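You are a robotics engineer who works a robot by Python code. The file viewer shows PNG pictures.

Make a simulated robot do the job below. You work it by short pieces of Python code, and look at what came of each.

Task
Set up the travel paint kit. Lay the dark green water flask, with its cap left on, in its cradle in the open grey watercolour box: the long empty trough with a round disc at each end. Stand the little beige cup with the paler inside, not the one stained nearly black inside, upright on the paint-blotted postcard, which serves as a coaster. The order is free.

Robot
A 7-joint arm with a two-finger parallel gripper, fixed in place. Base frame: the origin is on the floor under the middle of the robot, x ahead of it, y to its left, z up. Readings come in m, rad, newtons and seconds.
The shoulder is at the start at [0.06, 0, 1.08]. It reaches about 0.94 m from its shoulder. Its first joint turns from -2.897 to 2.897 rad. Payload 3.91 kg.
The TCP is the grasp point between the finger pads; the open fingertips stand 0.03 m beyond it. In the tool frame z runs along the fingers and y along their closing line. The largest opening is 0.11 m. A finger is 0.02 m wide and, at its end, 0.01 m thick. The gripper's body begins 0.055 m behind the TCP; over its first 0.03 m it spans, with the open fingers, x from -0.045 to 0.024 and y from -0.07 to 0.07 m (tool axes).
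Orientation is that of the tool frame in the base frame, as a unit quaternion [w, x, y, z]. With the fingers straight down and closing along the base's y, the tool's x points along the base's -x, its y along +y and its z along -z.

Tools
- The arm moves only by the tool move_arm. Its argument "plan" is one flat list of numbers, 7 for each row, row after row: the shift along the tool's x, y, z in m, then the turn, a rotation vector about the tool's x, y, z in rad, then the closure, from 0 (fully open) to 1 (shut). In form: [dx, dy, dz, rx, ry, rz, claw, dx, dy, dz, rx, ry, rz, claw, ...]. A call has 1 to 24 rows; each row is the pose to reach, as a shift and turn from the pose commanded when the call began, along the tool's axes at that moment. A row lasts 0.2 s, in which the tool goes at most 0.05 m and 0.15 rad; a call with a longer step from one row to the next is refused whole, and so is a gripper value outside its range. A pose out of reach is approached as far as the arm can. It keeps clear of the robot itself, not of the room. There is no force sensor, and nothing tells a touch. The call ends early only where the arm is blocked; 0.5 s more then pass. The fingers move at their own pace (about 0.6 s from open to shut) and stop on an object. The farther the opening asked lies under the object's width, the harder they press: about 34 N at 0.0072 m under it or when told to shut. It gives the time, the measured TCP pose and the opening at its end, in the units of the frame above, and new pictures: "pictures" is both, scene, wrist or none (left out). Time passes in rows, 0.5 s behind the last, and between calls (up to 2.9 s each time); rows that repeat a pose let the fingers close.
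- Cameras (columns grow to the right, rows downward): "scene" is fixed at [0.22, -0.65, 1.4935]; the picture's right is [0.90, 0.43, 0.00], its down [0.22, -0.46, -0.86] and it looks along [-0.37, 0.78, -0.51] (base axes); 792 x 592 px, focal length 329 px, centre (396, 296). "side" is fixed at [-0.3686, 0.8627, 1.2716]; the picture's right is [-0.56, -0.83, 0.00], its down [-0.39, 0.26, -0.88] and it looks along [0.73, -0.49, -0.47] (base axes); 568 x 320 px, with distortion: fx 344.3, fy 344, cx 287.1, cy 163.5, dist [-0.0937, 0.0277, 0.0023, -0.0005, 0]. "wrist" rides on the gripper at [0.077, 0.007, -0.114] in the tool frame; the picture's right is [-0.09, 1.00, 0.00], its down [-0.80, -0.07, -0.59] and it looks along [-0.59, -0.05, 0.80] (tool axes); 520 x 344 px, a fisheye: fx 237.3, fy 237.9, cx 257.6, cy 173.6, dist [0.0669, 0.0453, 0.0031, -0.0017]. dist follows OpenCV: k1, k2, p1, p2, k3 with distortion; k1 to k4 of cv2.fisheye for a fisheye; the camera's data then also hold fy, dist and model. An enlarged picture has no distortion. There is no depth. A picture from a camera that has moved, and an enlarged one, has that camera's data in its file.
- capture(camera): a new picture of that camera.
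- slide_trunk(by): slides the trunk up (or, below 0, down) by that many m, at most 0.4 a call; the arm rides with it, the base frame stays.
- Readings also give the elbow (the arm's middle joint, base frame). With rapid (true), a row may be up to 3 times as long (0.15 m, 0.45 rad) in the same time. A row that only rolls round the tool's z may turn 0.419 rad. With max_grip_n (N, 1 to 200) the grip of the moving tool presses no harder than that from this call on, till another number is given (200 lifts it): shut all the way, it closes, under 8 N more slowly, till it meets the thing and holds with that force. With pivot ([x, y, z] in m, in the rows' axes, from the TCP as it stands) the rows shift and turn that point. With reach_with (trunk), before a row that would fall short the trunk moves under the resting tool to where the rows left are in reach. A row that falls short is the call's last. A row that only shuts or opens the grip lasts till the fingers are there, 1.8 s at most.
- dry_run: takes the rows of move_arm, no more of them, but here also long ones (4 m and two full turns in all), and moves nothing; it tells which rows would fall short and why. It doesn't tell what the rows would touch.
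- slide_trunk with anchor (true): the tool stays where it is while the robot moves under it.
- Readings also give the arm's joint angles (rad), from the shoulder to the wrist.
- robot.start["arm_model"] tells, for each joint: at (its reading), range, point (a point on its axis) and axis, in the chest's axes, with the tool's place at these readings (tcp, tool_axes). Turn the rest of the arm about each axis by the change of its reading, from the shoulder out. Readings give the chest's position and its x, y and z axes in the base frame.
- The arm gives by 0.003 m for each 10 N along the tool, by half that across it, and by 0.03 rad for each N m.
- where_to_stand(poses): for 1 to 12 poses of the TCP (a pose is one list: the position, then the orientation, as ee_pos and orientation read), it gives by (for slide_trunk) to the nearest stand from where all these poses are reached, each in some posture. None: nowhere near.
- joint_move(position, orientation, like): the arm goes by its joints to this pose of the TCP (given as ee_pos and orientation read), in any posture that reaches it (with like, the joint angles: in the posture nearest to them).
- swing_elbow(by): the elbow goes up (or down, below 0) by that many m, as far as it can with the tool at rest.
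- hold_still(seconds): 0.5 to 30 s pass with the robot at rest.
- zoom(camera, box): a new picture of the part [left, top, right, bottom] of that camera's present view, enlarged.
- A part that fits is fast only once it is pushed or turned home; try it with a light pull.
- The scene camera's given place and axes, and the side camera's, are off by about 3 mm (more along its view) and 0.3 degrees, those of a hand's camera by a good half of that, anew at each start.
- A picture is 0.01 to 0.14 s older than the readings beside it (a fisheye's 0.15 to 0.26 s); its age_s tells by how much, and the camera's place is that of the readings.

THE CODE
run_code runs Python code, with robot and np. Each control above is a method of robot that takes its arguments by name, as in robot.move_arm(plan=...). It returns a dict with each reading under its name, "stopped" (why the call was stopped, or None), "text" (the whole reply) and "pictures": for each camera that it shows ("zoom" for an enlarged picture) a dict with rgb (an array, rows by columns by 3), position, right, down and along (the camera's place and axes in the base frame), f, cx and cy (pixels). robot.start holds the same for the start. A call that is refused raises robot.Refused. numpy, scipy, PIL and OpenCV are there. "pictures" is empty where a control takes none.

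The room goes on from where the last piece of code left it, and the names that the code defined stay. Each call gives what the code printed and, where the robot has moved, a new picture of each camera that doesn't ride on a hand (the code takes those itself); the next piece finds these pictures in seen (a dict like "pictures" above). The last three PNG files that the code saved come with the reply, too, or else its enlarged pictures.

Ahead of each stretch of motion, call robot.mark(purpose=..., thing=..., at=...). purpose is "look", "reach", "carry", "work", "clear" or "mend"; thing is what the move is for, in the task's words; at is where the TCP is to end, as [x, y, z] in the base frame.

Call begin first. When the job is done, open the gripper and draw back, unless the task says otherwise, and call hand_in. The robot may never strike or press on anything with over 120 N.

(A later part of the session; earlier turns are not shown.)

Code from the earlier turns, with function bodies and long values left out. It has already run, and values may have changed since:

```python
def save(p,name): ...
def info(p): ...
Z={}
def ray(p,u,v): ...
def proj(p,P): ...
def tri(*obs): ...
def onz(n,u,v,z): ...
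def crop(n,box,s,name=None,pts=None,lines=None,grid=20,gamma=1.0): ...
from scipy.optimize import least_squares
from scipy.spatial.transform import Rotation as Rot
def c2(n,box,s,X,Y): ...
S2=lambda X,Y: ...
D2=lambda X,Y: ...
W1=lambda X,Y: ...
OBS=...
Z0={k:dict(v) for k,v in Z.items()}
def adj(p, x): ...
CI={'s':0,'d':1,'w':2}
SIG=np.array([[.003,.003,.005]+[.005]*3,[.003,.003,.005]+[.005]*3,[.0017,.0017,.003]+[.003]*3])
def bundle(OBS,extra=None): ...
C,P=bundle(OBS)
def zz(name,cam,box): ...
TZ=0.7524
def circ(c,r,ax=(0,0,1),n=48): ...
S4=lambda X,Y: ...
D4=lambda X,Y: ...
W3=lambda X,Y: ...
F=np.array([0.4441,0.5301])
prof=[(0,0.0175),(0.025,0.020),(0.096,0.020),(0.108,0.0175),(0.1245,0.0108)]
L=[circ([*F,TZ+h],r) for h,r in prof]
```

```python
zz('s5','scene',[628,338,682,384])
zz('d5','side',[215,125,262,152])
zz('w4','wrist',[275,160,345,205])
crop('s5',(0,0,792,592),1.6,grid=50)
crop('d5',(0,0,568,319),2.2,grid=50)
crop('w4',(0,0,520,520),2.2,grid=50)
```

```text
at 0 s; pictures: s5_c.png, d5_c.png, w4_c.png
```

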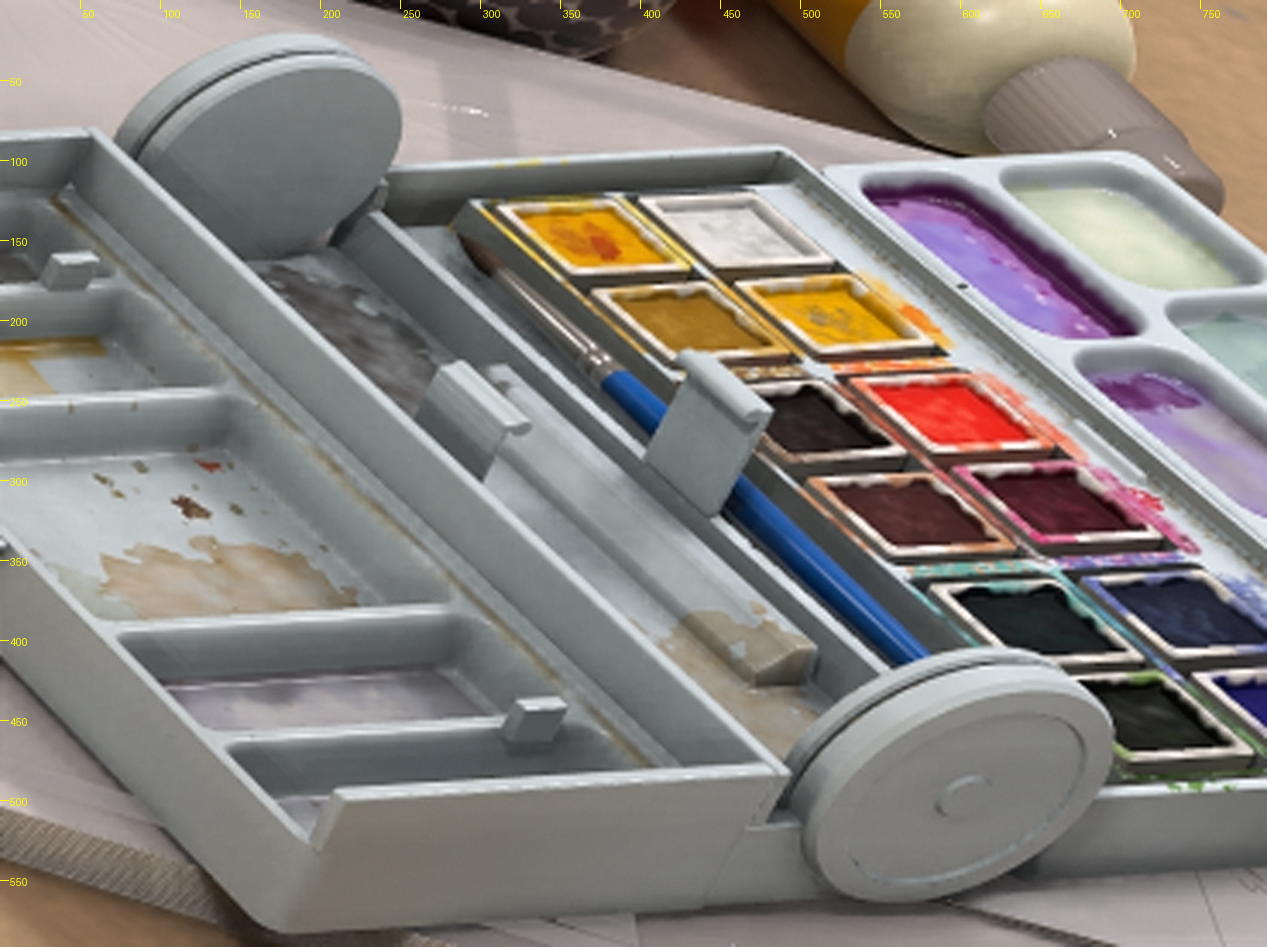

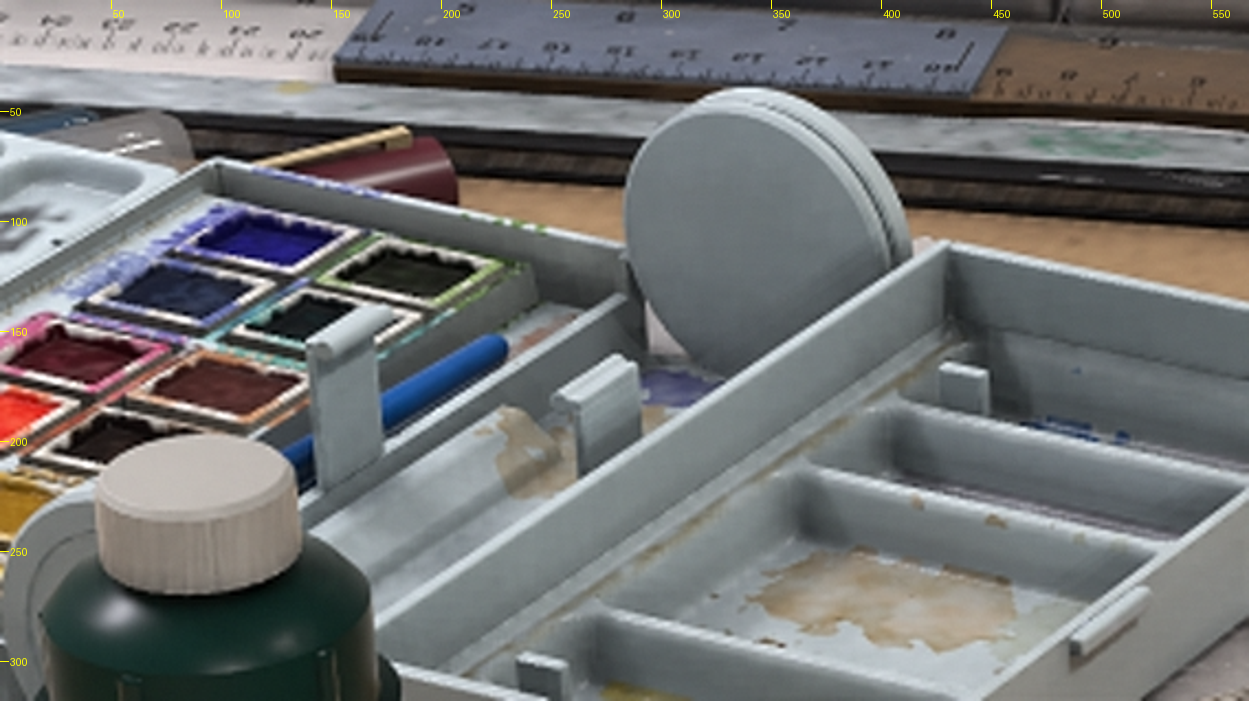

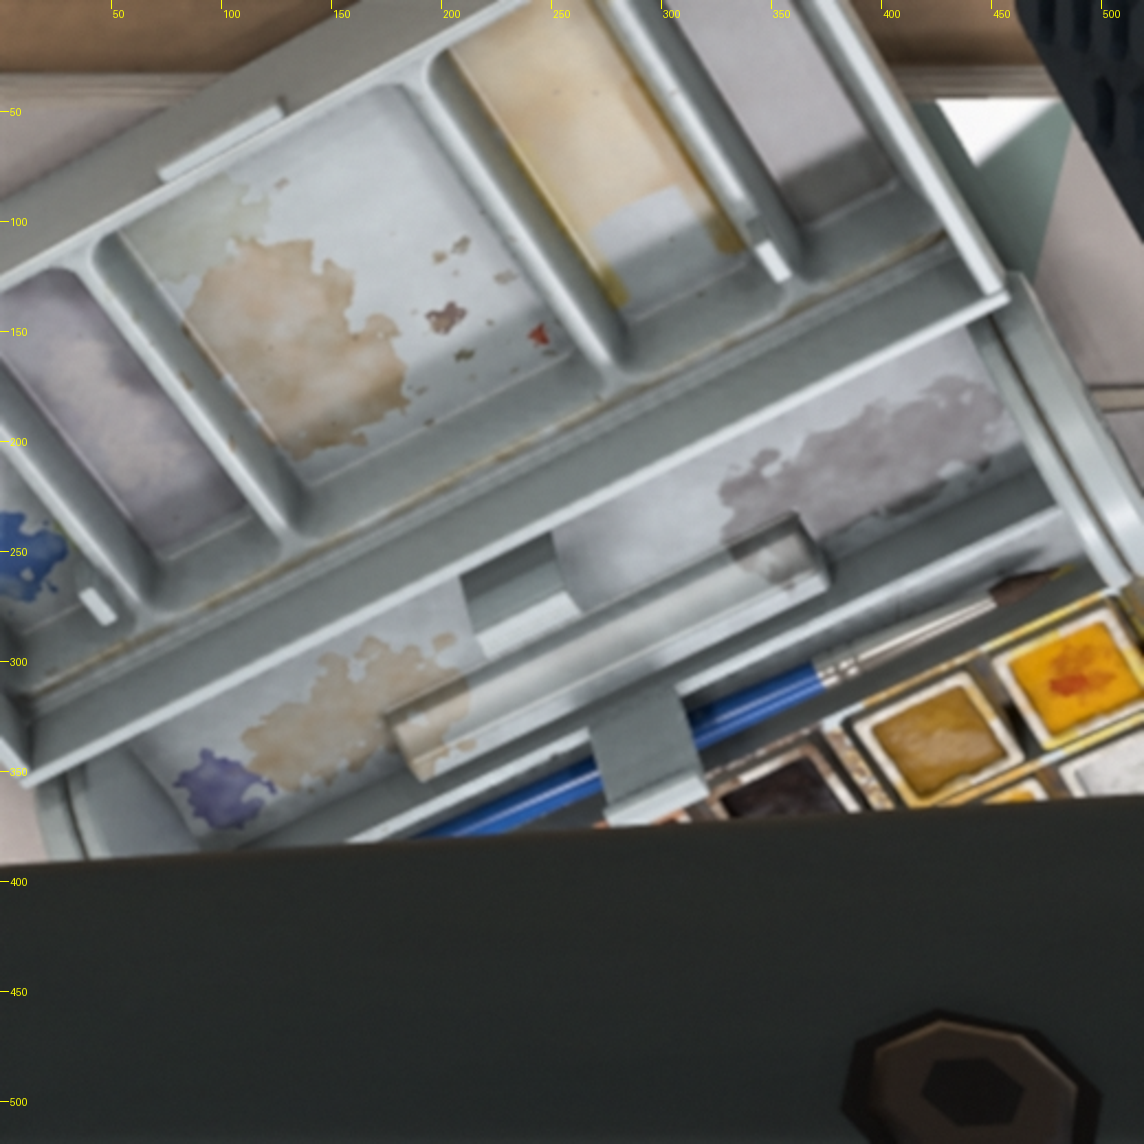

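```python
S5=lambda X,Y:c2('s5',(0,0),1.6,X,Y)
D5=lambda X,Y:c2('d5',(0,0),2.2,X,Y)
W4=lambda X,Y:c2('w4',(0,0),2.2,X,Y)
U=P['B']-P['A']+P['LB']-P['LA'];U[2]=0;U/=np.linalg.norm(U);V=np.array([U[1],-U[0],0]);EZ=np.array([0,0,1.])
O=(P['clipP']+P['clipL'])/2;O[2]=0
print(U,V,O,np.degrees(np.arctan2(U[1],U[0])))
def bx(p): return (np.array([(p-O)@U,(p-O)@V,p[2]])*1000).round(1)
def wb(u,v,z): return O+u*U+v*V+z*EZ
T={
'L outA':[S5(503,429),D5(637,363),W4(475,637)],
'L outB':[S5(440,367),D5(578,400),W4(567,591)],
'L inA':[S5(530,425),D5(612,357),W4(487,658)],
'L inB':[S5(467,363),D5(552,400),W4(583,613)],
'P outA':[S5(772,405),D5(365,305)],
'P outB':[S5(700,350),D5(307,343),W4(710,793)],
'P inA':[S5(745,413),D5(393,313),W4(605,812)],
'P inB':[S5(679,358),D5(333,350),W4(700,770)],
'P baseA':[S5(712,517),D5(384,452),W4(588,728)],
'P baseB':[S5(645,460),D5(325,490),W4(677,688)],
'ribAtop':[S5(813,648),D5(505,405),W4(425,783)],
'ribAlow':[S5(752,685),W4(385,717)],
'ribBtop':[S5(505,367),W4(830,585)],
'blue':[D5(680,385),W4(220,790)],
'A':[S5(787,773),D5(945,243),W4(30,785)],
'B':[S5(90,128),W4(1010,297)],
}
for k,o in T.items():
    p,e=tri(*o);print(k,bx(p),e)
for k in ['A','B','LA','LB','PA']: print(k,bx(P[k]))
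```

```text
[-0.49492966  0.86893304  0.        ] [0.86893304 0.49492966 0.        ] [0.62579602 0.41588381 0.        ] 119.66511223444184
L outA [ -6.7 -21.4 796.5] [0.4, 0.3, 0.2]
L outB [  7.  -21.4 796.7] [0.1, 0.3, 0.2]
L inA [ -6.7 -17.4 796.8] [0.1, 0.0, 0.1]
L inB [  7.3 -17.  796.6] [0.3, 0.4, 0.1]
P outA [ -6.2  21.7 797.3] [0.4, 0.4]
P outB [  7.3  21.4 796.9] [0.0, 0.1, 0.1]
P inA [ -6.6  17.3 796.4] [0.3, 0.0, 0.3]
P inB [  7.1  17.7 796.1] [0.4, 0.4, 0.7]
P baseA [ -6.8  21.  775.2] [0.4, 0.1, 0.4]
P baseB [  6.8  21.2 775.1] [0.3, 0.3, 0.5]
ribAtop [-31.9  18.9 772.3] [0.3, 0.2, 0.4]
ribAlow [-32.6  10.9 765.4] [0.3, 0.3]
ribBtop [ 32.6  19.6 771.4] [0.2, 0.2]
blue [-59.2   8.3 766.6] [0.1, 0.1]
A [-72.7 -27.1 789.6] [0.3, 0.5, 0.5]
B [ 73.9 -27.4 789.9] [0.2, 0.2]
A [-72.6 -27.3 789.7]
B [ 73.5 -27.4 789.9]
LA [-72.1 -95.3 790.1]
LB [ 72.9 -95.2 790.3]
PA [-70.6  95.1 780.1]
at 0 s; pictures: none, as the robot has not moved
```

```python
zz('s6','scene',[528,305,578,343])
zz('d6','side',[228,170,278,215])
zz('w5','wrist',[328,35,372,78])
CUP=np.array([0.3536,0.4765])
L=[circ([*CUP,TZ],0.0195),circ([*CUP,0.7811],0.0195)]
crop('s6',(300,200,700,560),2.5,grid=50,lines=L)
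crop('d6',(150,0,450,319),3,grid=50,lines=L)
crop('w5',(0,0,520,520),2,grid=50,lines=L)
```

```text
at 0 s; pictures: s6_c.png, d6_c.png, w5_c.png
```

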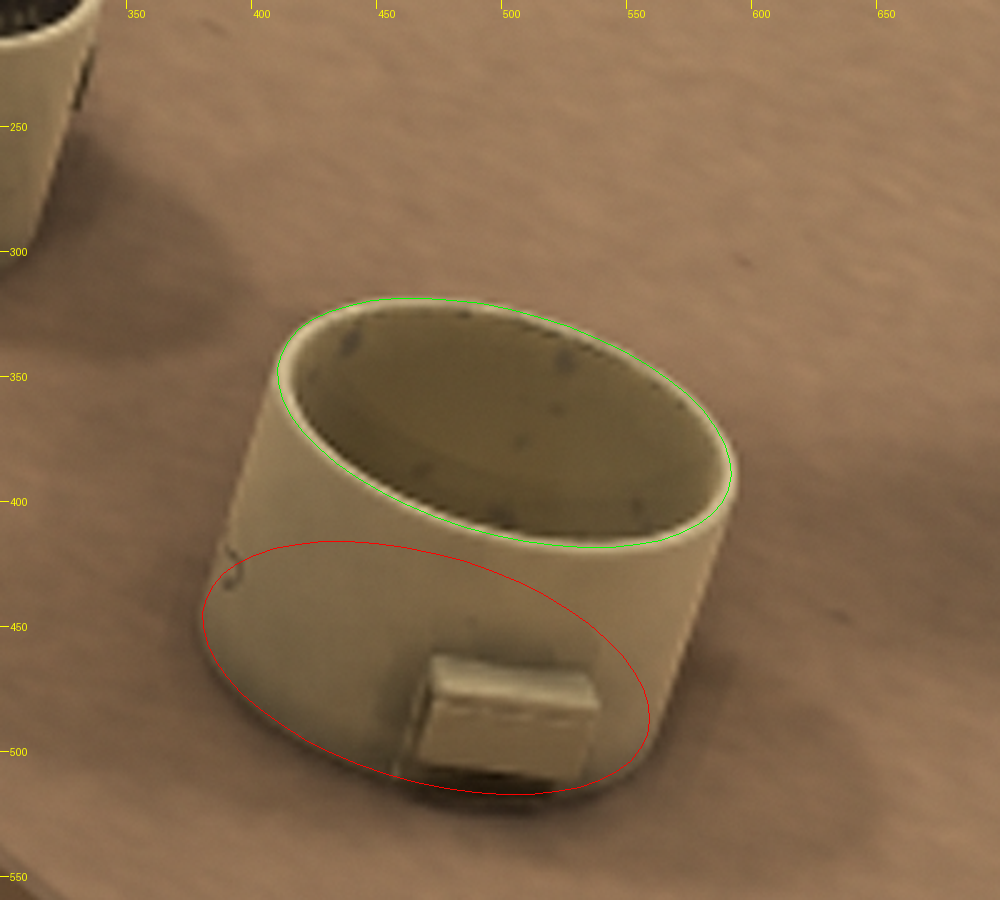

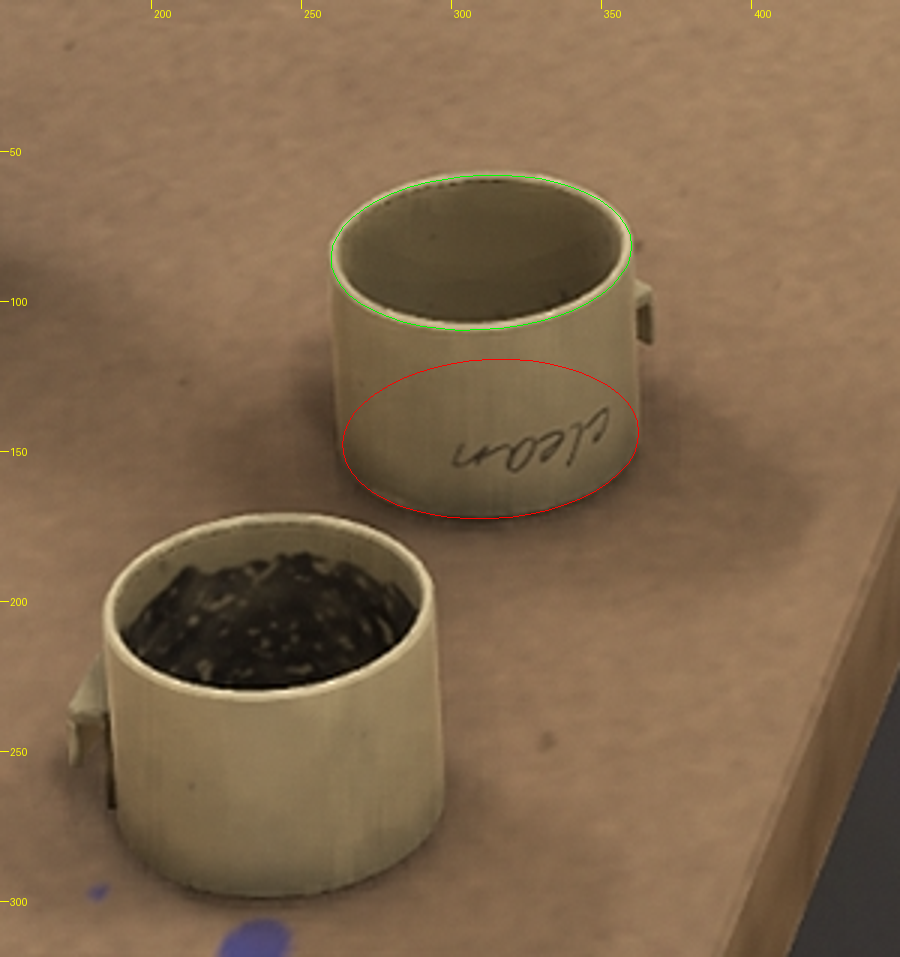

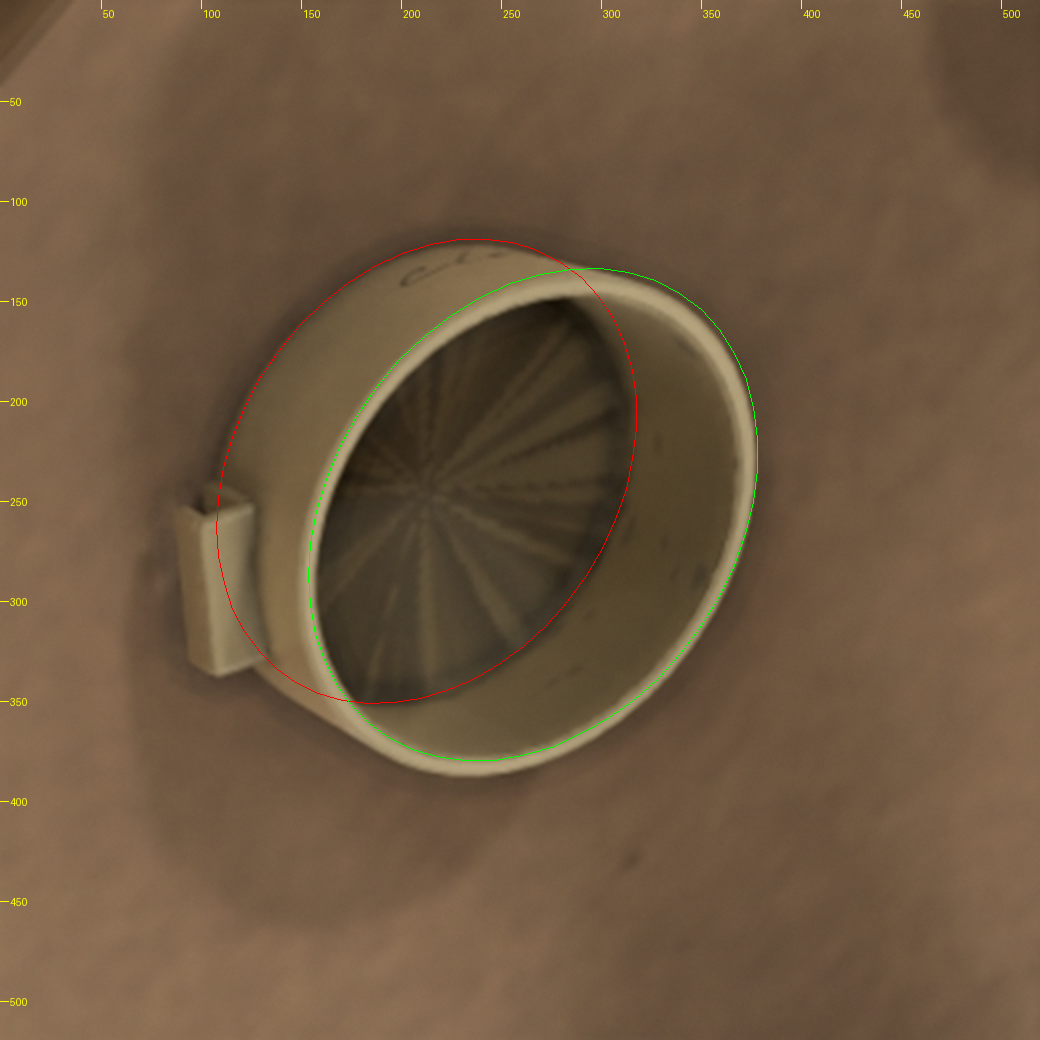

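```python
zz('s7','scene',[545,185,665,305])
zz('d7','side',[255,0,355,95])
def tool_frame(r):
    q=r['orientation'];return np.array(r['ee_pos'],float),Rot.from_quat([q[1],q[2],q[3],q[0]]).as_matrix()
p0,R0=tool_frame(robot.start)
def fing(p,R,w):
    L=[]
    for s in(1,-1):
        L.append([p+R@np.array(a) for a in [(-.01,s*w/2,.03),(.01,s*w/2,.03),(.01,s*(w/2+.01),.03),(-.01,s*(w/2+.01),.03),(-.01,s*w/2,.03),(-.01,s*w/2,0),(.01,s*w/2,0),(.01,s*w/2,.03)]])
    L.append([p+R@np.array(a) for a in [(-.045,-.07,-.055),(.024,-.07,-.055),(.024,.07,-.055),(-.045,.07,-.055),(-.045,-.07,-.055)]])
    return L
crop('s7',(0,0,792,592),1.7,grid=50,lines=fing(p0,R0,.11))
crop('d7',(100,0,468,319),3.2,grid=50,lines=fing(p0,R0,.11))
crop('w0',(0,0,520,344),2.4,grid=50,lines=fing(p0,R0,.11))
```

```text
at 0 s; pictures: s7_c.png, d7_c.png, w0_c.png
```

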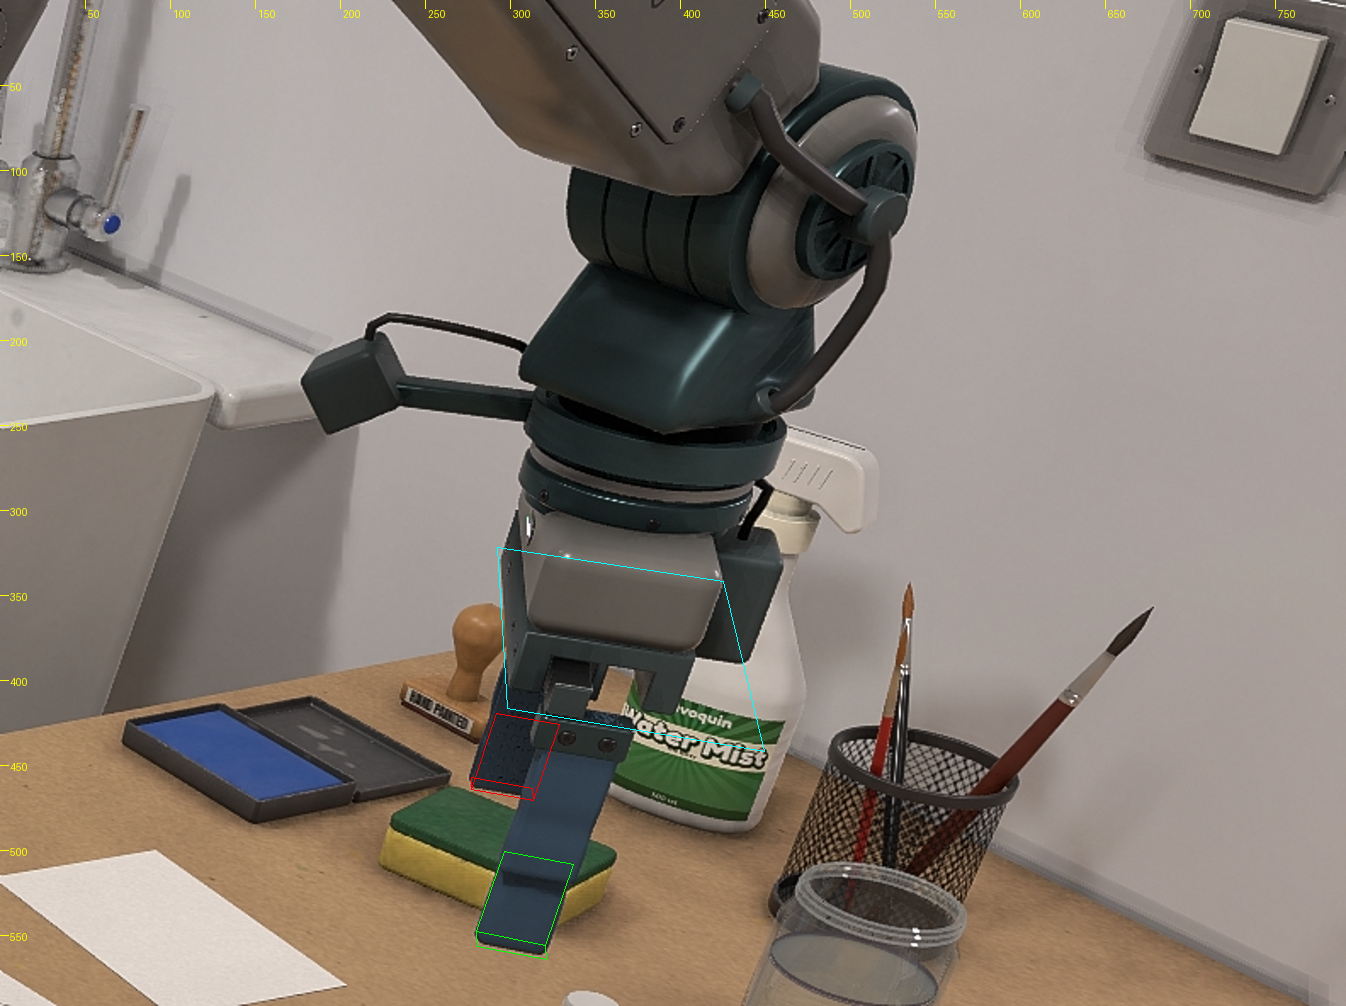

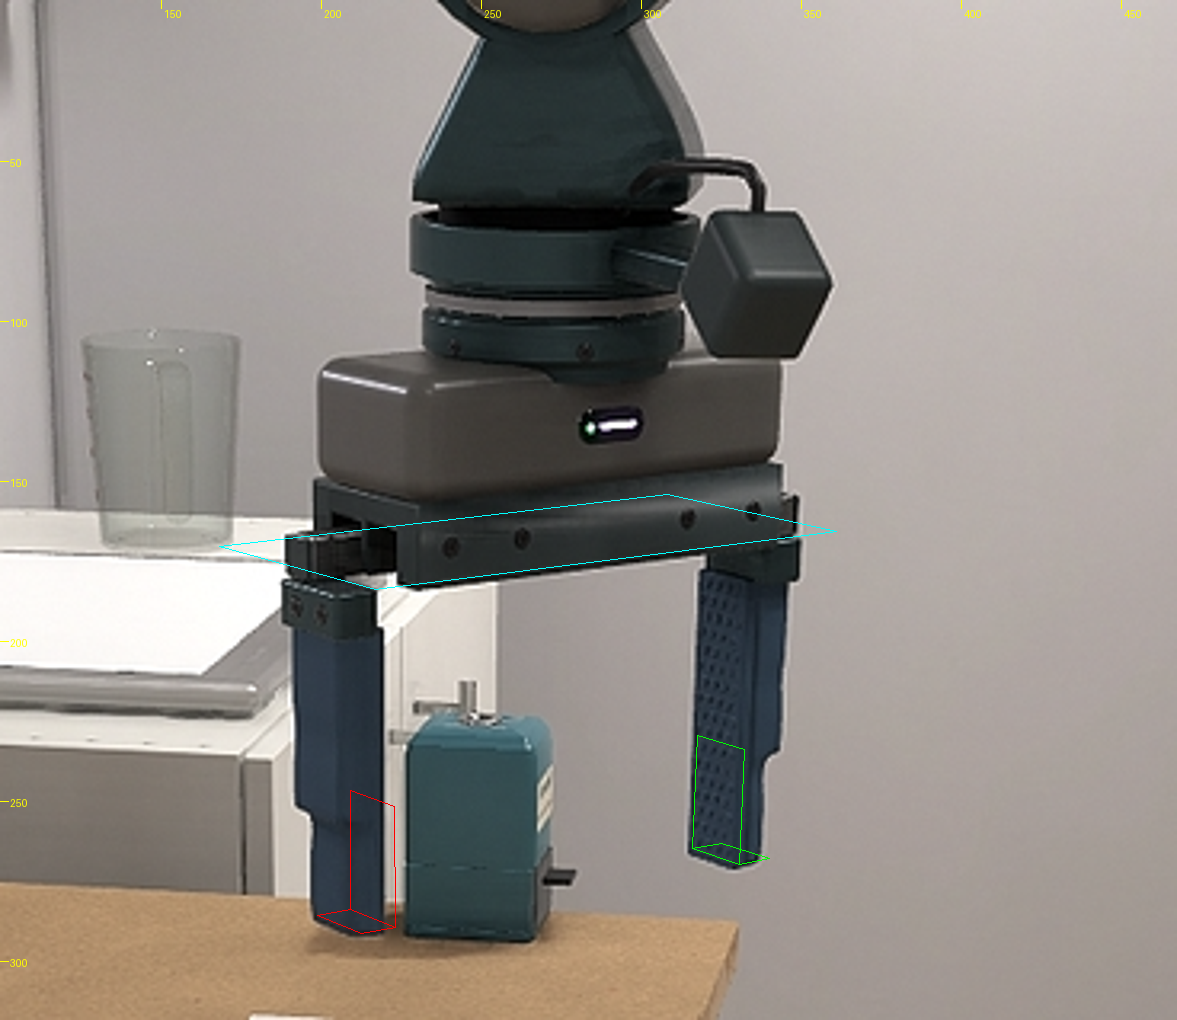

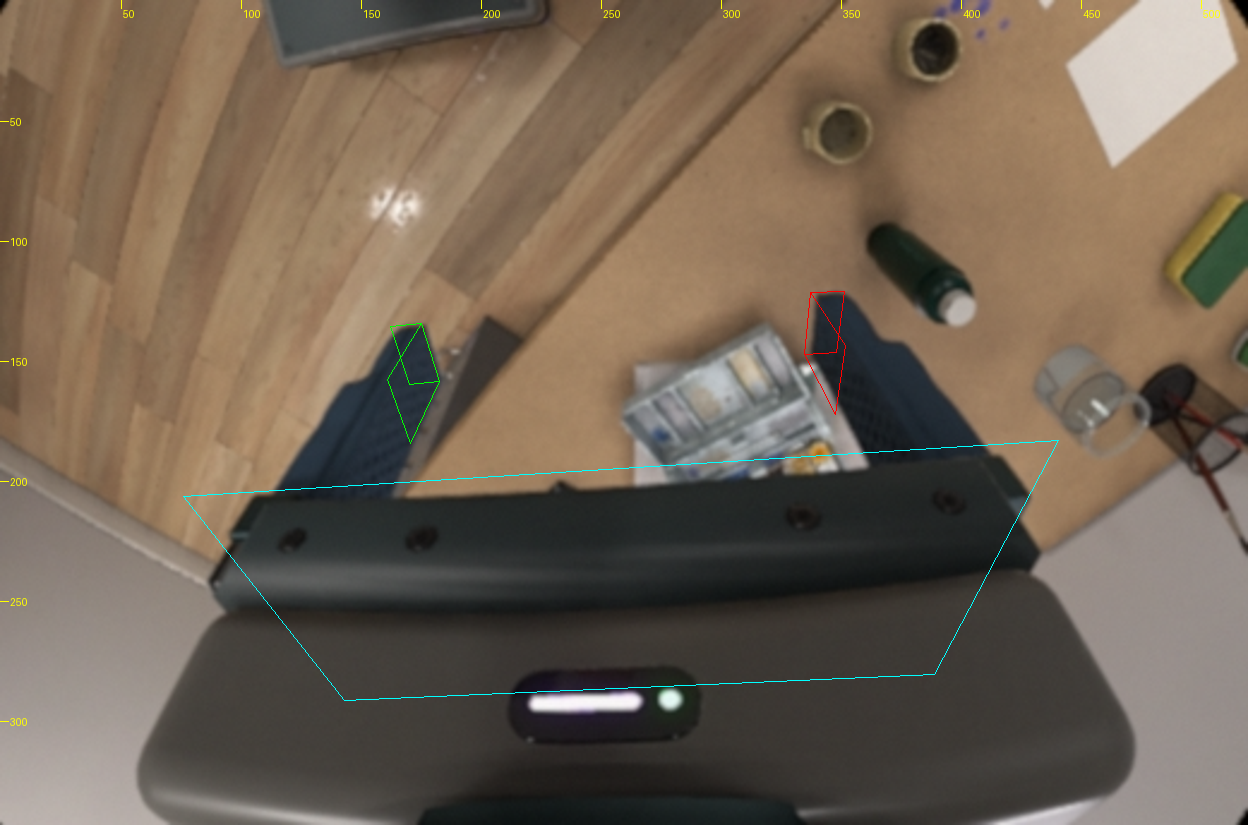

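```python
AM=robot.start['arm_model'];q0=np.array(AM['at']);RNG=np.array(AM['range']);CH=np.array(robot.start['chest position'])
def fk(q,ch=CH):
    pts=np.array(AM['point'],float);ax=np.array(AM['axis'],float)
    R=np.eye(3);t=np.zeros(3);J=[]
    for i in range(7):
        a=ax[i]/np.linalg.norm(ax[i]);Ri=Rot.from_rotvec(a*(q[i]-q0[i])).as_matrix()
        J.append(R@pts[i]+t+ch)
        t=R@(pts[i]-Ri@pts[i])+t;R=R@Ri
    return R@np.array(AM['tcp'])+t+ch,R@np.array(AM['tool_axes']).T,np.array(J)
def ik(p,R,qs,w=0.02,ch=CH):
    def res(q):
        pp,RR,_=fk(q,ch);return np.r_[(pp-p)*10,Rot.from_matrix(RR@R.T).as_rotvec()*3,w*(q-qs)]
    s=least_squares(res,np.clip(qs,RNG[:,0]+1e-3,RNG[:,1]-1e-3),bounds=(RNG[:,0],RNG[:,1]))
    return s.x,np.linalg.norm(s.fun[:6])
def ori(phi,pitch):
    # tool z at azimuth phi, pitched down by pitch (deg); 90 = straight down, tool x then at azimuth phi
    f,a=np.radians(phi),np.radians(pitch);h=np.array([np.cos(f),np.sin(f),0])
    z=np.cos(a)*h-np.sin(a)*EZ;x=np.sin(a)*h+np.cos(a)*EZ
    return np.stack([x,np.cross(z,x),z],1)
def quat(R):
    q=Rot.from_matrix(R).as_quat();return [q[3],q[0],q[1],q[2]]
F=np.array([0.4447,0.5304]);CUP=np.array([0.354,0.4763]);CARD=np.mean([P[k] for k in['c1','c2','c3','c4']],0);print(CARD)
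def follow(q,poses,n=10):
    out=[]
    for (pa,Ra),(pb,Rb) in zip(poses[:-1],poses[1:]):
        rv=Rot.from_matrix(Rb@Ra.T).as_rotvec()
        for t in np.linspace(0,1,n+1)[1:]:
            q,e=ik(pa+(pb-pa)*t,Rot.from_rotvec(rv*t).as_matrix()@Ra,q)
        out.append((q.copy(),e))
    return out
for phi,al in[(-20,10),(0,10),(20,10),(0,0),(10,20)]:
    Rg=ori(phi,al);pg=np.r_[F,TZ+0.0835]-0.024*Rg[:,2]
    Rp=ori(-60.3,90+al);pp=wb(-0.021,0,0.797)-0.024*Rp[:,2]
    poses=[(p0,R0),(np.r_[CUP,.788],ori(-80,90)),(np.r_[CARD[:2],.788],ori(-50,90)),(pg-0.07*Rg[:,2],Rg),(pg,Rg),(pp,Rp)]
    print(phi,al)
    for q,e in follow(q0,poses): print('  ',q.round(2),round(e,3),'elbow',fk(q)[2][3].round(2),'wrist',fk(q)[2][5].round(3))
```

```text
[0.17153168 0.64406529 0.75256939]
-20 10
   [-0.78  1.01  0.35  1.59 -0.51  0.64 -0.36] 0.0 elbow [0.29 0.25 1.25] wrist [0.354 0.476 0.993]
   [-1.16  1.23  0.48  1.12 -0.58  0.93 -0.56] 0.0 elbow [0.19 0.34 1.18] wrist [0.171 0.644 0.993]
   [-1.46  1.36 -0.12  1.06 -1.22  1.5  -0.73] 0.0 elbow [0.11 0.38 1.12] wrist [0.168 0.631 0.888]
   [-1.38  1.37 -0.16  1.09 -1.26  1.4  -0.71] 0.0 elbow [0.14 0.37 1.12] wrist [0.233 0.607 0.876]
   [-0.33  1.33  0.59  0.82 -0.45  1.09 -1.37] 0.0 elbow [0.41 0.14 1.14] wrist [0.656 0.363 1.023]
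0 10
   [-0.78  1.01  0.35  1.59 -0.51  0.64 -0.36] 0.0 elbow [0.29 0.25 1.25] wrist [0.354 0.476 0.993]
   [-1.16  1.23  0.48  1.12 -0.58  0.93 -0.56] 0.0 elbow [0.19 0.34 1.18] wrist [0.171 0.644 0.993]
   [-1.55  1.18 -0.21  1.56 -1.52  1.2  -0.41] 0.0 elbow [0.08 0.37 1.19] wrist [0.15  0.53  0.888]
   [-1.45  1.24 -0.25  1.48 -1.58  1.11 -0.42] 0.0 elbow [0.11 0.37 1.17] wrist [0.219 0.53  0.876]
   [-0.32  1.33  0.62  0.82 -0.49  1.1  -1.36] 0.0 elbow [0.41 0.14 1.14] wrist [0.656 0.363 1.023]
20 10
   [-0.78  1.01  0.35  1.59 -0.51  0.64 -0.36] 0.0 elbow [0.29 0.25 1.25] wrist [0.354 0.476 0.993]
   [-1.16  1.23  0.48  1.12 -0.58  0.93 -0.56] 0.0 elbow [0.19 0.34 1.18] wrist [0.171 0.644 0.993]
   [-1.58  1.11 -0.3   1.91 -2.03  1.09 -0.  ] 0.0 elbow [0.07 0.36 1.22] wrist [0.168 0.43  0.888]
   [-1.48  1.18 -0.34  1.75 -2.1   1.01 -0.03] 0.0 elbow [0.11 0.36 1.19] wrist [0.233 0.453 0.876]
   [-0.31  1.34  0.67  0.82 -0.53  1.11 -1.34] 0.0 elbow [0.41 0.14 1.14] wrist [0.656 0.363 1.023]
0 0
   [-0.78  1.01  0.35  1.59 -0.51  0.64 -0.36] 0.0 elbow [0.29 0.25 1.25] wrist [0.354 0.476 0.993]
   [-1.16  1.23  0.48  1.12 -0.58  0.93 -0.56] 0.0 elbow [0.19 0.34 1.18] wrist [0.171 0.644 0.993]
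   [-1.61  1.32 -0.28  1.48 -1.51  1.3  -0.36] 0.0 elbow [0.06 0.38 1.14] wrist [0.146 0.53  0.836]
   [-1.51  1.35 -0.33  1.41 -1.58  1.22 -0.37] 0.0 elbow [0.1  0.38 1.13] wrist [0.216 0.53  0.836]
   [-0.42  1.31  0.5   0.8  -0.54  1.13 -1.28] 0.0 elbow [0.4  0.17 1.15] wrist [0.636 0.398 1.026]
10 20
   [-0.78  1.01  0.35  1.59 -0.51  0.64 -0.36] 0.0 elbow [0.29 0.25 1.25] wrist [0.354 0.476 0.993]
   [-1.16  1.23  0.48  1.12 -0.58  0.93 -0.56] 0.0 elbow [0.19 0.34 1.18] wrist [0.171 0.644 0.993]
   [-1.49  1.01 -0.17  1.8  -1.75  0.99 -0.32] 0.0 elbow [0.1  0.34 1.25] wrist [0.168 0.482 0.938]
   [-1.39  1.1  -0.21  1.66 -1.82  0.91 -0.34] 0.0 elbow [0.13 0.35 1.22] wrist [0.233 0.493 0.914]
   [-0.22  1.39  0.78  0.81 -0.47  1.1  -1.44] 0.0 elbow [0.42 0.11 1.12] wrist [0.675 0.33  1.012]
at 0 s; pictures: none, as the robot has not moved
```

```python
from scipy.spatial.transform import Slerp
CMD={'p':p0.copy(),'R':R0.copy(),'c':0.0}
def sm(t): t=np.clip(t,0,1);return t*t*(3-2*t)
def bez(ctrl,t):
    c=[np.array(a,float) for a in ctrl]
    while len(c)>1: c=[(1-t)*a+t*b for a,b in zip(c[:-1],c[1:])]
    return c[0]
def seg(ctrl,Ra,Rb,ca,cb,n,rot=(0,1),clw=(0,1)):
    rv=Rot.from_matrix(Rb@Ra.T).as_rotvec();out=[]
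    for i in range(1,n+1):
        t=i/n
        out.append((bez(ctrl,sm(t)),Rot.from_rotvec(rv*sm((t-rot[0])/(rot[1]-rot[0]))).as_matrix()@Ra,ca+(cb-ca)*float(np.clip((t-clw[0])/(clw[1]-clw[0]),0,1))))
    return out
def rows(path):
    pl=[];pp,Rp=CMD['p'],CMD['R'];mx=[0,0]
    for p,R,c in path:
        pl+=list(CMD['R'].T@(p-CMD['p']))+list(Rot.from_matrix(CMD['R'].T@R).as_rotvec())+[c]
        mx=[max(mx[0],np.linalg.norm(p-pp)),max(mx[1],Rot.from_matrix(Rp.T@R).magnitude())];pp,Rp=p,R
    return [float(a) for a in pl],np.round(mx,3)
LAST={}
def go(path,**kw):
    pl,mx=rows(path)
    r=robot.move_arm(plan=pl,**kw)
    CMD['p'],CMD['R'],CMD['c']=path[-1][0].copy(),path[-1][1].copy(),path[-1][2]
    p,R=tool_frame(r);LAST.update(r)
    print('stopped',r['stopped'],'pos',p,'err mm',((p-CMD['p'])*1000).round(1),'rot err',Rot.from_matrix(R@CMD['R'].T).as_rotvec().round(4),'w',r['width'],'q',r['joint angles'],'t',r['clock'])
    if r['stopped']: print(r['text'])
    return r
def dry(path):
    pl,mx=rows(path);print('max step',mx);print(robot.dry_run(plan=pl)['text'])
def cl(w): return 1-w/0.11
Rc=ori(-80,90);pc=np.r_[CUP,0.789]
path=seg([p0,np.r_[CUP+[0,-0.03],1.02],np.r_[CUP,0.93],pc],R0,Rc,0,cl(0.068),22,rot=(0,0.8),clw=(0.1,0.6))
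print(rows(path)[1])
if rows(path)[1][1]>0.149:
    path=seg([p0,np.r_[CUP+[0,-0.03],1.02],np.r_[CUP,0.93],pc],R0,Rc,0,cl(0.068),24,rot=(0,0.76),clw=(0.1,0.6))
dry(path)
for p,R,c in path[10::2]: print(p.round(3),np.degrees(np.arctan2(R[1,0],R[0,0])).round(0))
```

```text
[0.022 0.148]
max step [0.022 0.148]
every row is in reach
[0.355 0.446 0.963] -112.0
[0.355 0.461 0.923] -97.0
[0.354 0.47  0.882] -86.0
[0.354 0.475 0.842] -80.0
[0.354 0.476 0.81 ] -80.0
[0.354 0.476 0.792] -80.0
at 0 s; pictures: scene, side
```

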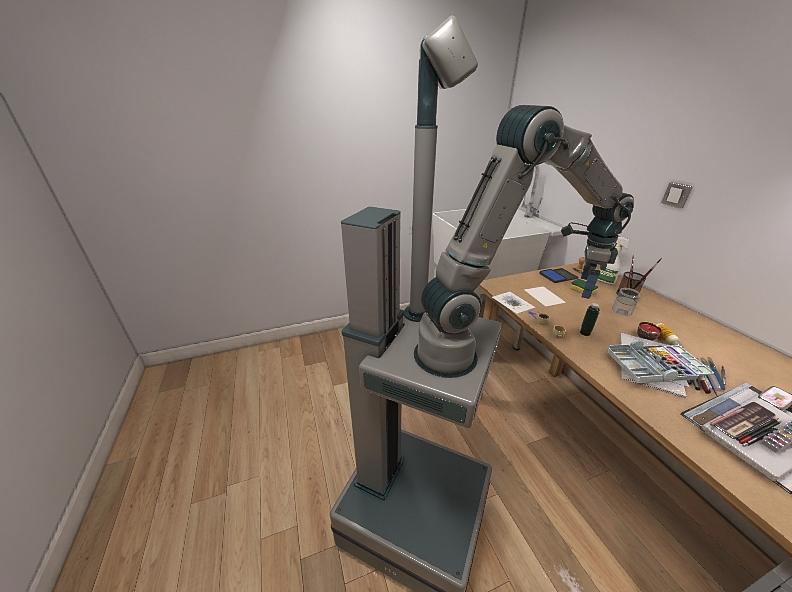

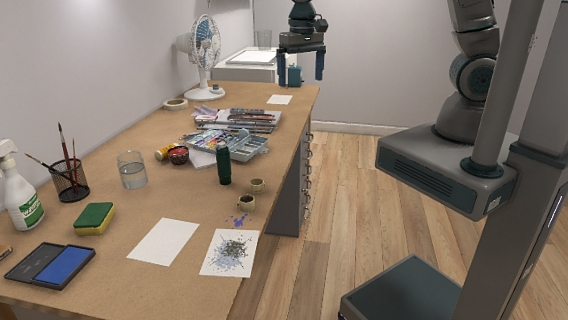

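```python
robot.mark(purpose='reach',thing='little beige cup with the paler inside',at=[float(a) for a in pc])
r=go(path,pictures='wrist')
def keep(name,p):
    Z0[name]=p;Z[name]=adj(p,C[CI[name[0]]])
keep('w6',r['pictures']['wrist'])
p,R=tool_frame(r)
L=fing(p,R,r['width'])[:2]+[circ([*CUP,0.7813],0.02)]
zz('d8','side',[215,130,305,215]);zz('s8','scene',[515,270,615,350])
crop('w6',(100,0,420,240),3,grid=50,lines=L)
crop('d8',(100,0,468,319),3,grid=50,lines=L)
crop('s8',(0,0,792,592),1.3,grid=50,lines=L)
```

```text
stopped None pos [0.3544 0.4755 0.7859] err mm [ 0.4 -0.8 -3.1] rot err [-0.001  -0.0044 -0.006 ] w 0.0678 q [-0.801, 1.0, 0.316, 1.588, -0.468, 0.628, -0.379] t 4.8
at 5 s; pictures: scene, side, w6_c.png, d8_c.png, s8_c.png
```

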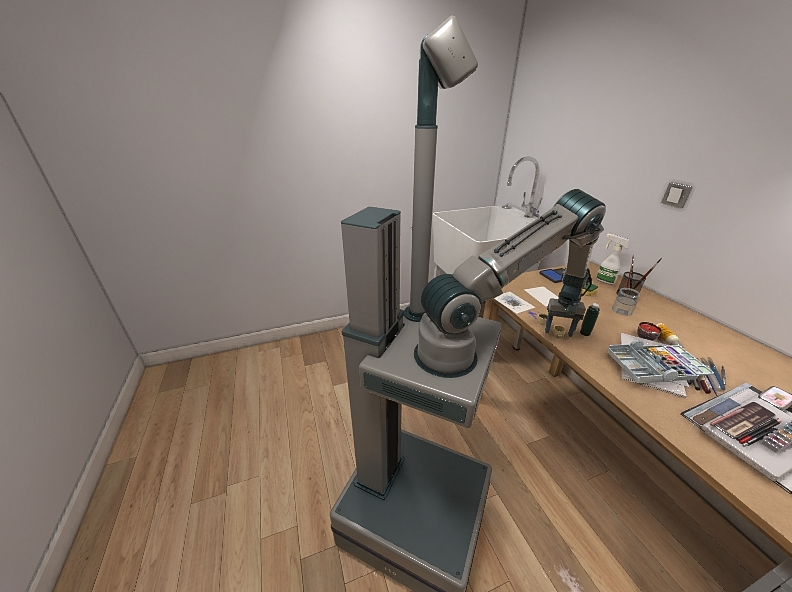

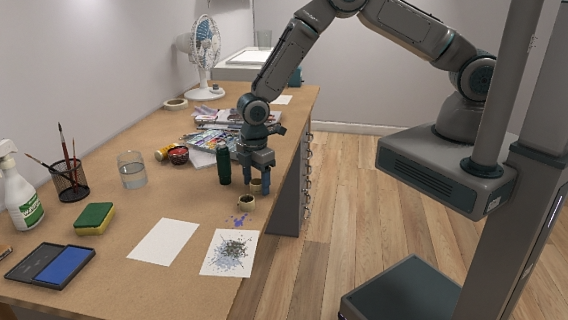

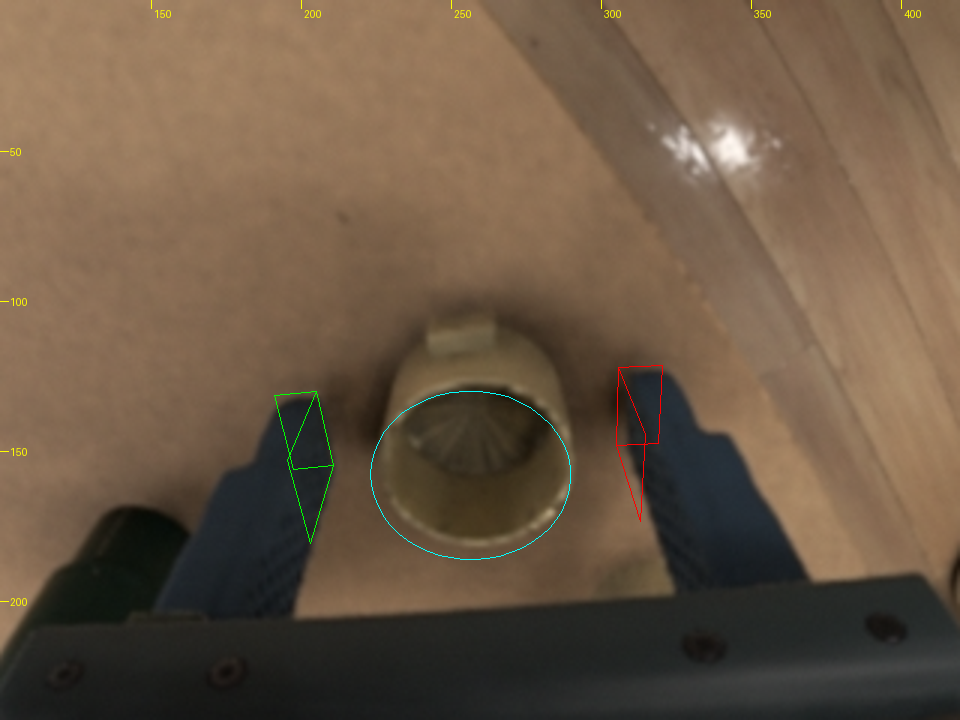

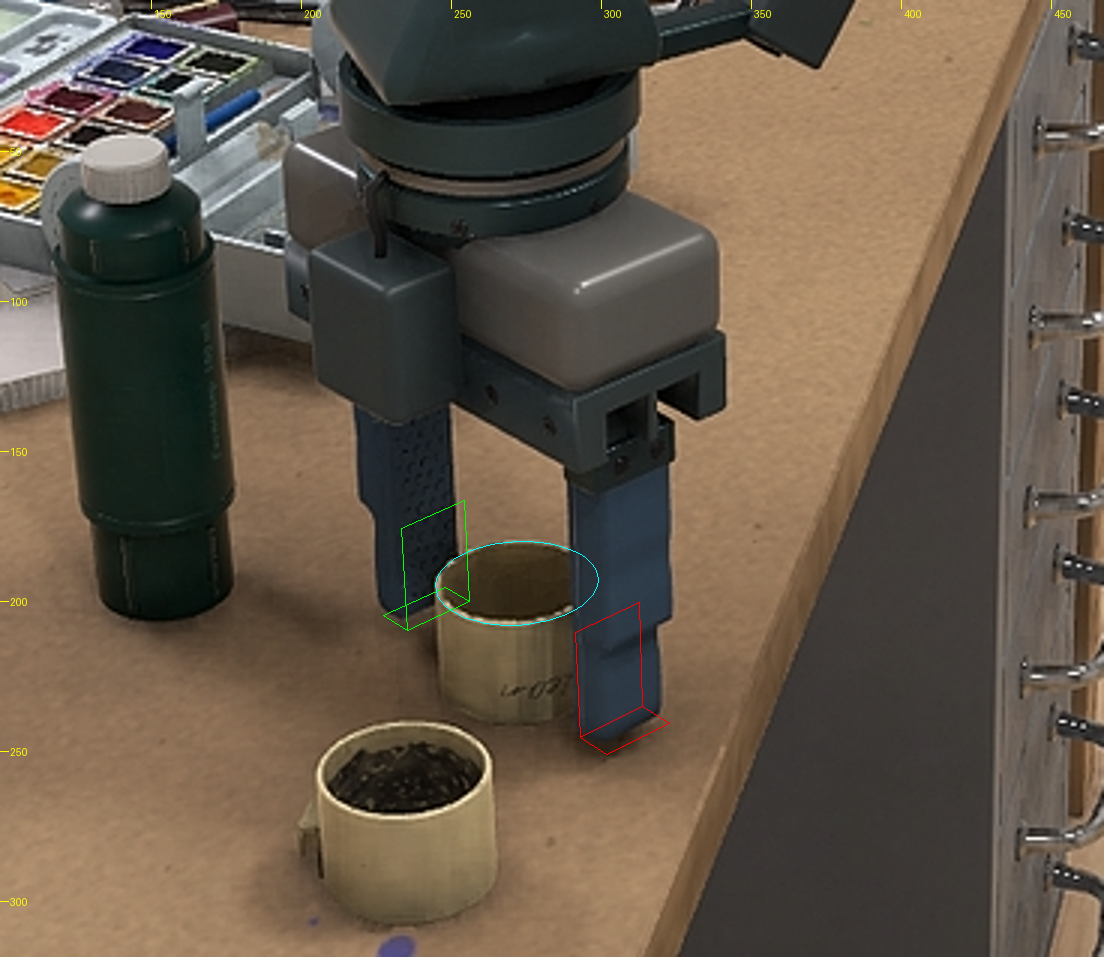

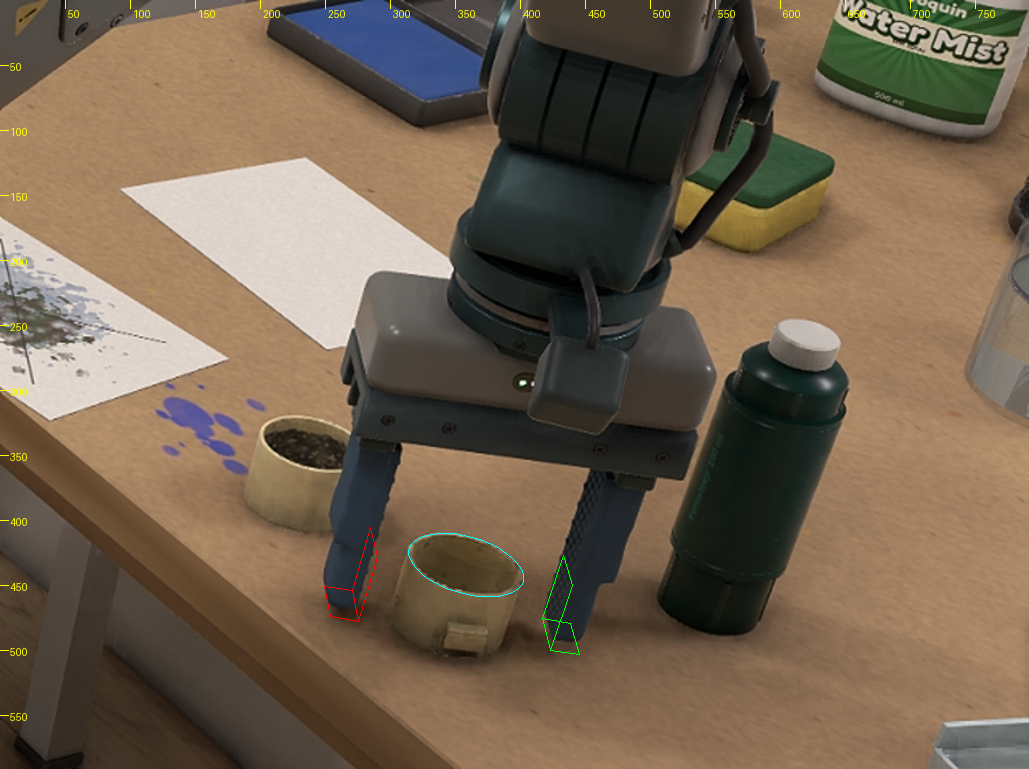

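```python
print(r['text'])
print(fk(np.array(r['joint angles']),np.array(r['chest position']))[0])
r2=robot.capture(camera='wrist');print(r2['text'],info(r2['pictures']['wrist']),info(r['pictures']['wrist']))
zz('w7','wrist',[180,80,340,215])
crop('w7',(0,0,520,520),2,grid=50,lines=L)
```

```text
clock: 4.8
ee_pos: [0.3544, 0.4755, 0.7859]
orientation: [-0.001, 0.764, -0.645, 0.002]
width: 0.0678
joint angles: [-0.801, 1.0, 0.316, 1.588, -0.468, 0.628, -0.379]
elbow: [0.2876, 0.2544, 1.2534]
joints allow a turn about the tool's z of: [4.538, -2.967]
trunk travel left (down, up): [-0.525, 0.085]
chest position: [0.0004, 0.0001, 1.0807]
chest axes: [[1.0, 0.0, 0.0], [0.0, 1.0, -0.0003], [0.0, 0.0003, 1.0]]
[0.35461722 0.4758617  0.78768163]
taken {'position': array([0.3591, 0.3992, 0.9005]), 'right': array([-0.9966, -0.0822, -0.006 ]), 'down': array([-0.0697,  0.8009,  0.5947]), 'along': array([-0.0441,  0.5932, -0.8039]), 'f': 237.3, 'cx': 257.6, 'cy': 173.6, 'fy': 237.9, 'dist': array([ 0.0669,  0.0453,  0.0031, -0.0017]), 'model': 'fisheye', 'age_s': 0.238} {'position': array([0.3591, 0.3992, 0.9005]), 'right': array([-0.9966, -0.0822, -0.006 ]), 'down': array([-0.0697,  0.8009,  0.5947]), 'along': array([-0.0441,  0.5932, -0.8039]), 'f': 237.3, 'cx': 257.6, 'cy': 173.6, 'fy': 237.9, 'dist': array([ 0.0669,  0.0453,  0.0031, -0.0017]), 'model': 'fisheye', 'age_s': 0.238}
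at 5 s; pictures: w7.png, w7_c.png
```

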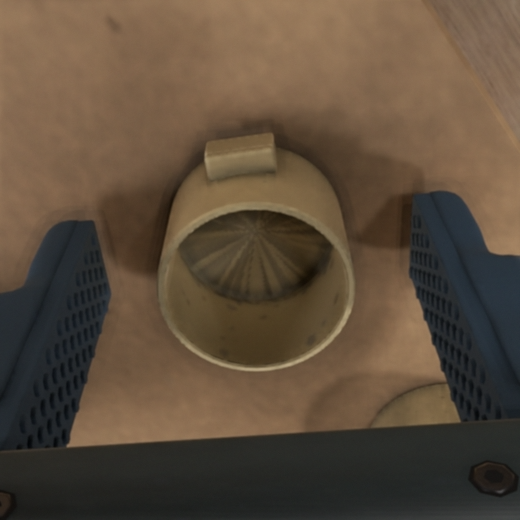

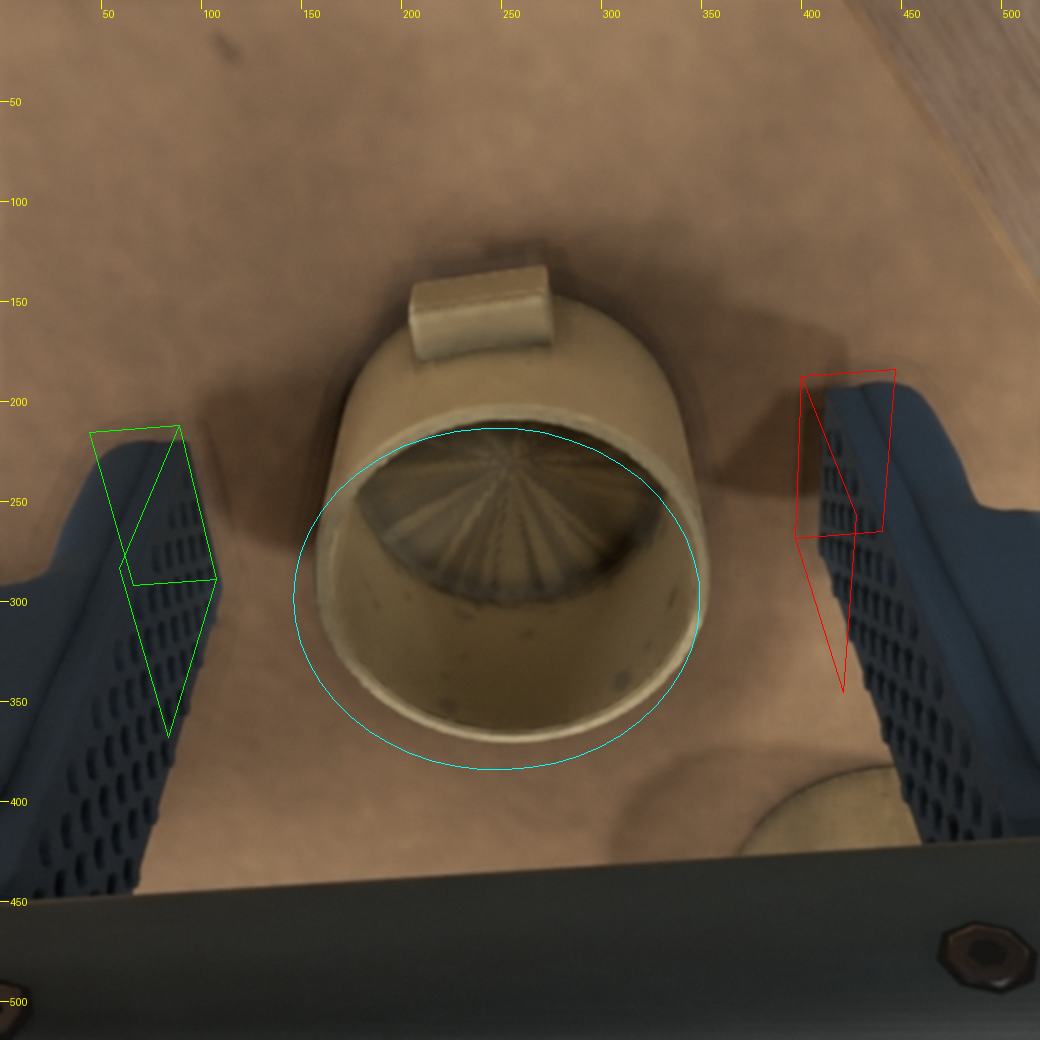

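```python
r=go([(pc,Rc,1.0)],max_grip_n=15,pictures='wrist')
print(r['text'])
zz('w8','wrist',[180,80,340,215])
```

```text
stopped None pos [0.3549 0.4781 0.7879] err mm [ 0.9  1.8 -1.1] rot err [-0.001  -0.0044 -0.006 ] w 0.0388 q [-0.801, 1.002, 0.316, 1.583, -0.468, 0.634, -0.379] t 6.5
clock: 6.5
ee_pos: [0.3549, 0.4781, 0.7879]
orientation: [-0.001, 0.764, -0.645, 0.002]
width: 0.0388
joint angles: [-0.801, 1.002, 0.316, 1.583, -0.468, 0.634, -0.379]
elbow: [0.2876, 0.2544, 1.2534]
joints allow a turn about the tool's z of: [4.538, -2.967]
trunk travel left (down, up): [-0.525, 0.085]
chest position: [0.0004, 0.0002, 1.0807]
chest axes: [[1.0, 0.0, 0.0], [0.0, 1.0, -0.0003], [0.0, 0.0003, 1.0]]
at 7 s; pictures: scene, side, w8.png
```

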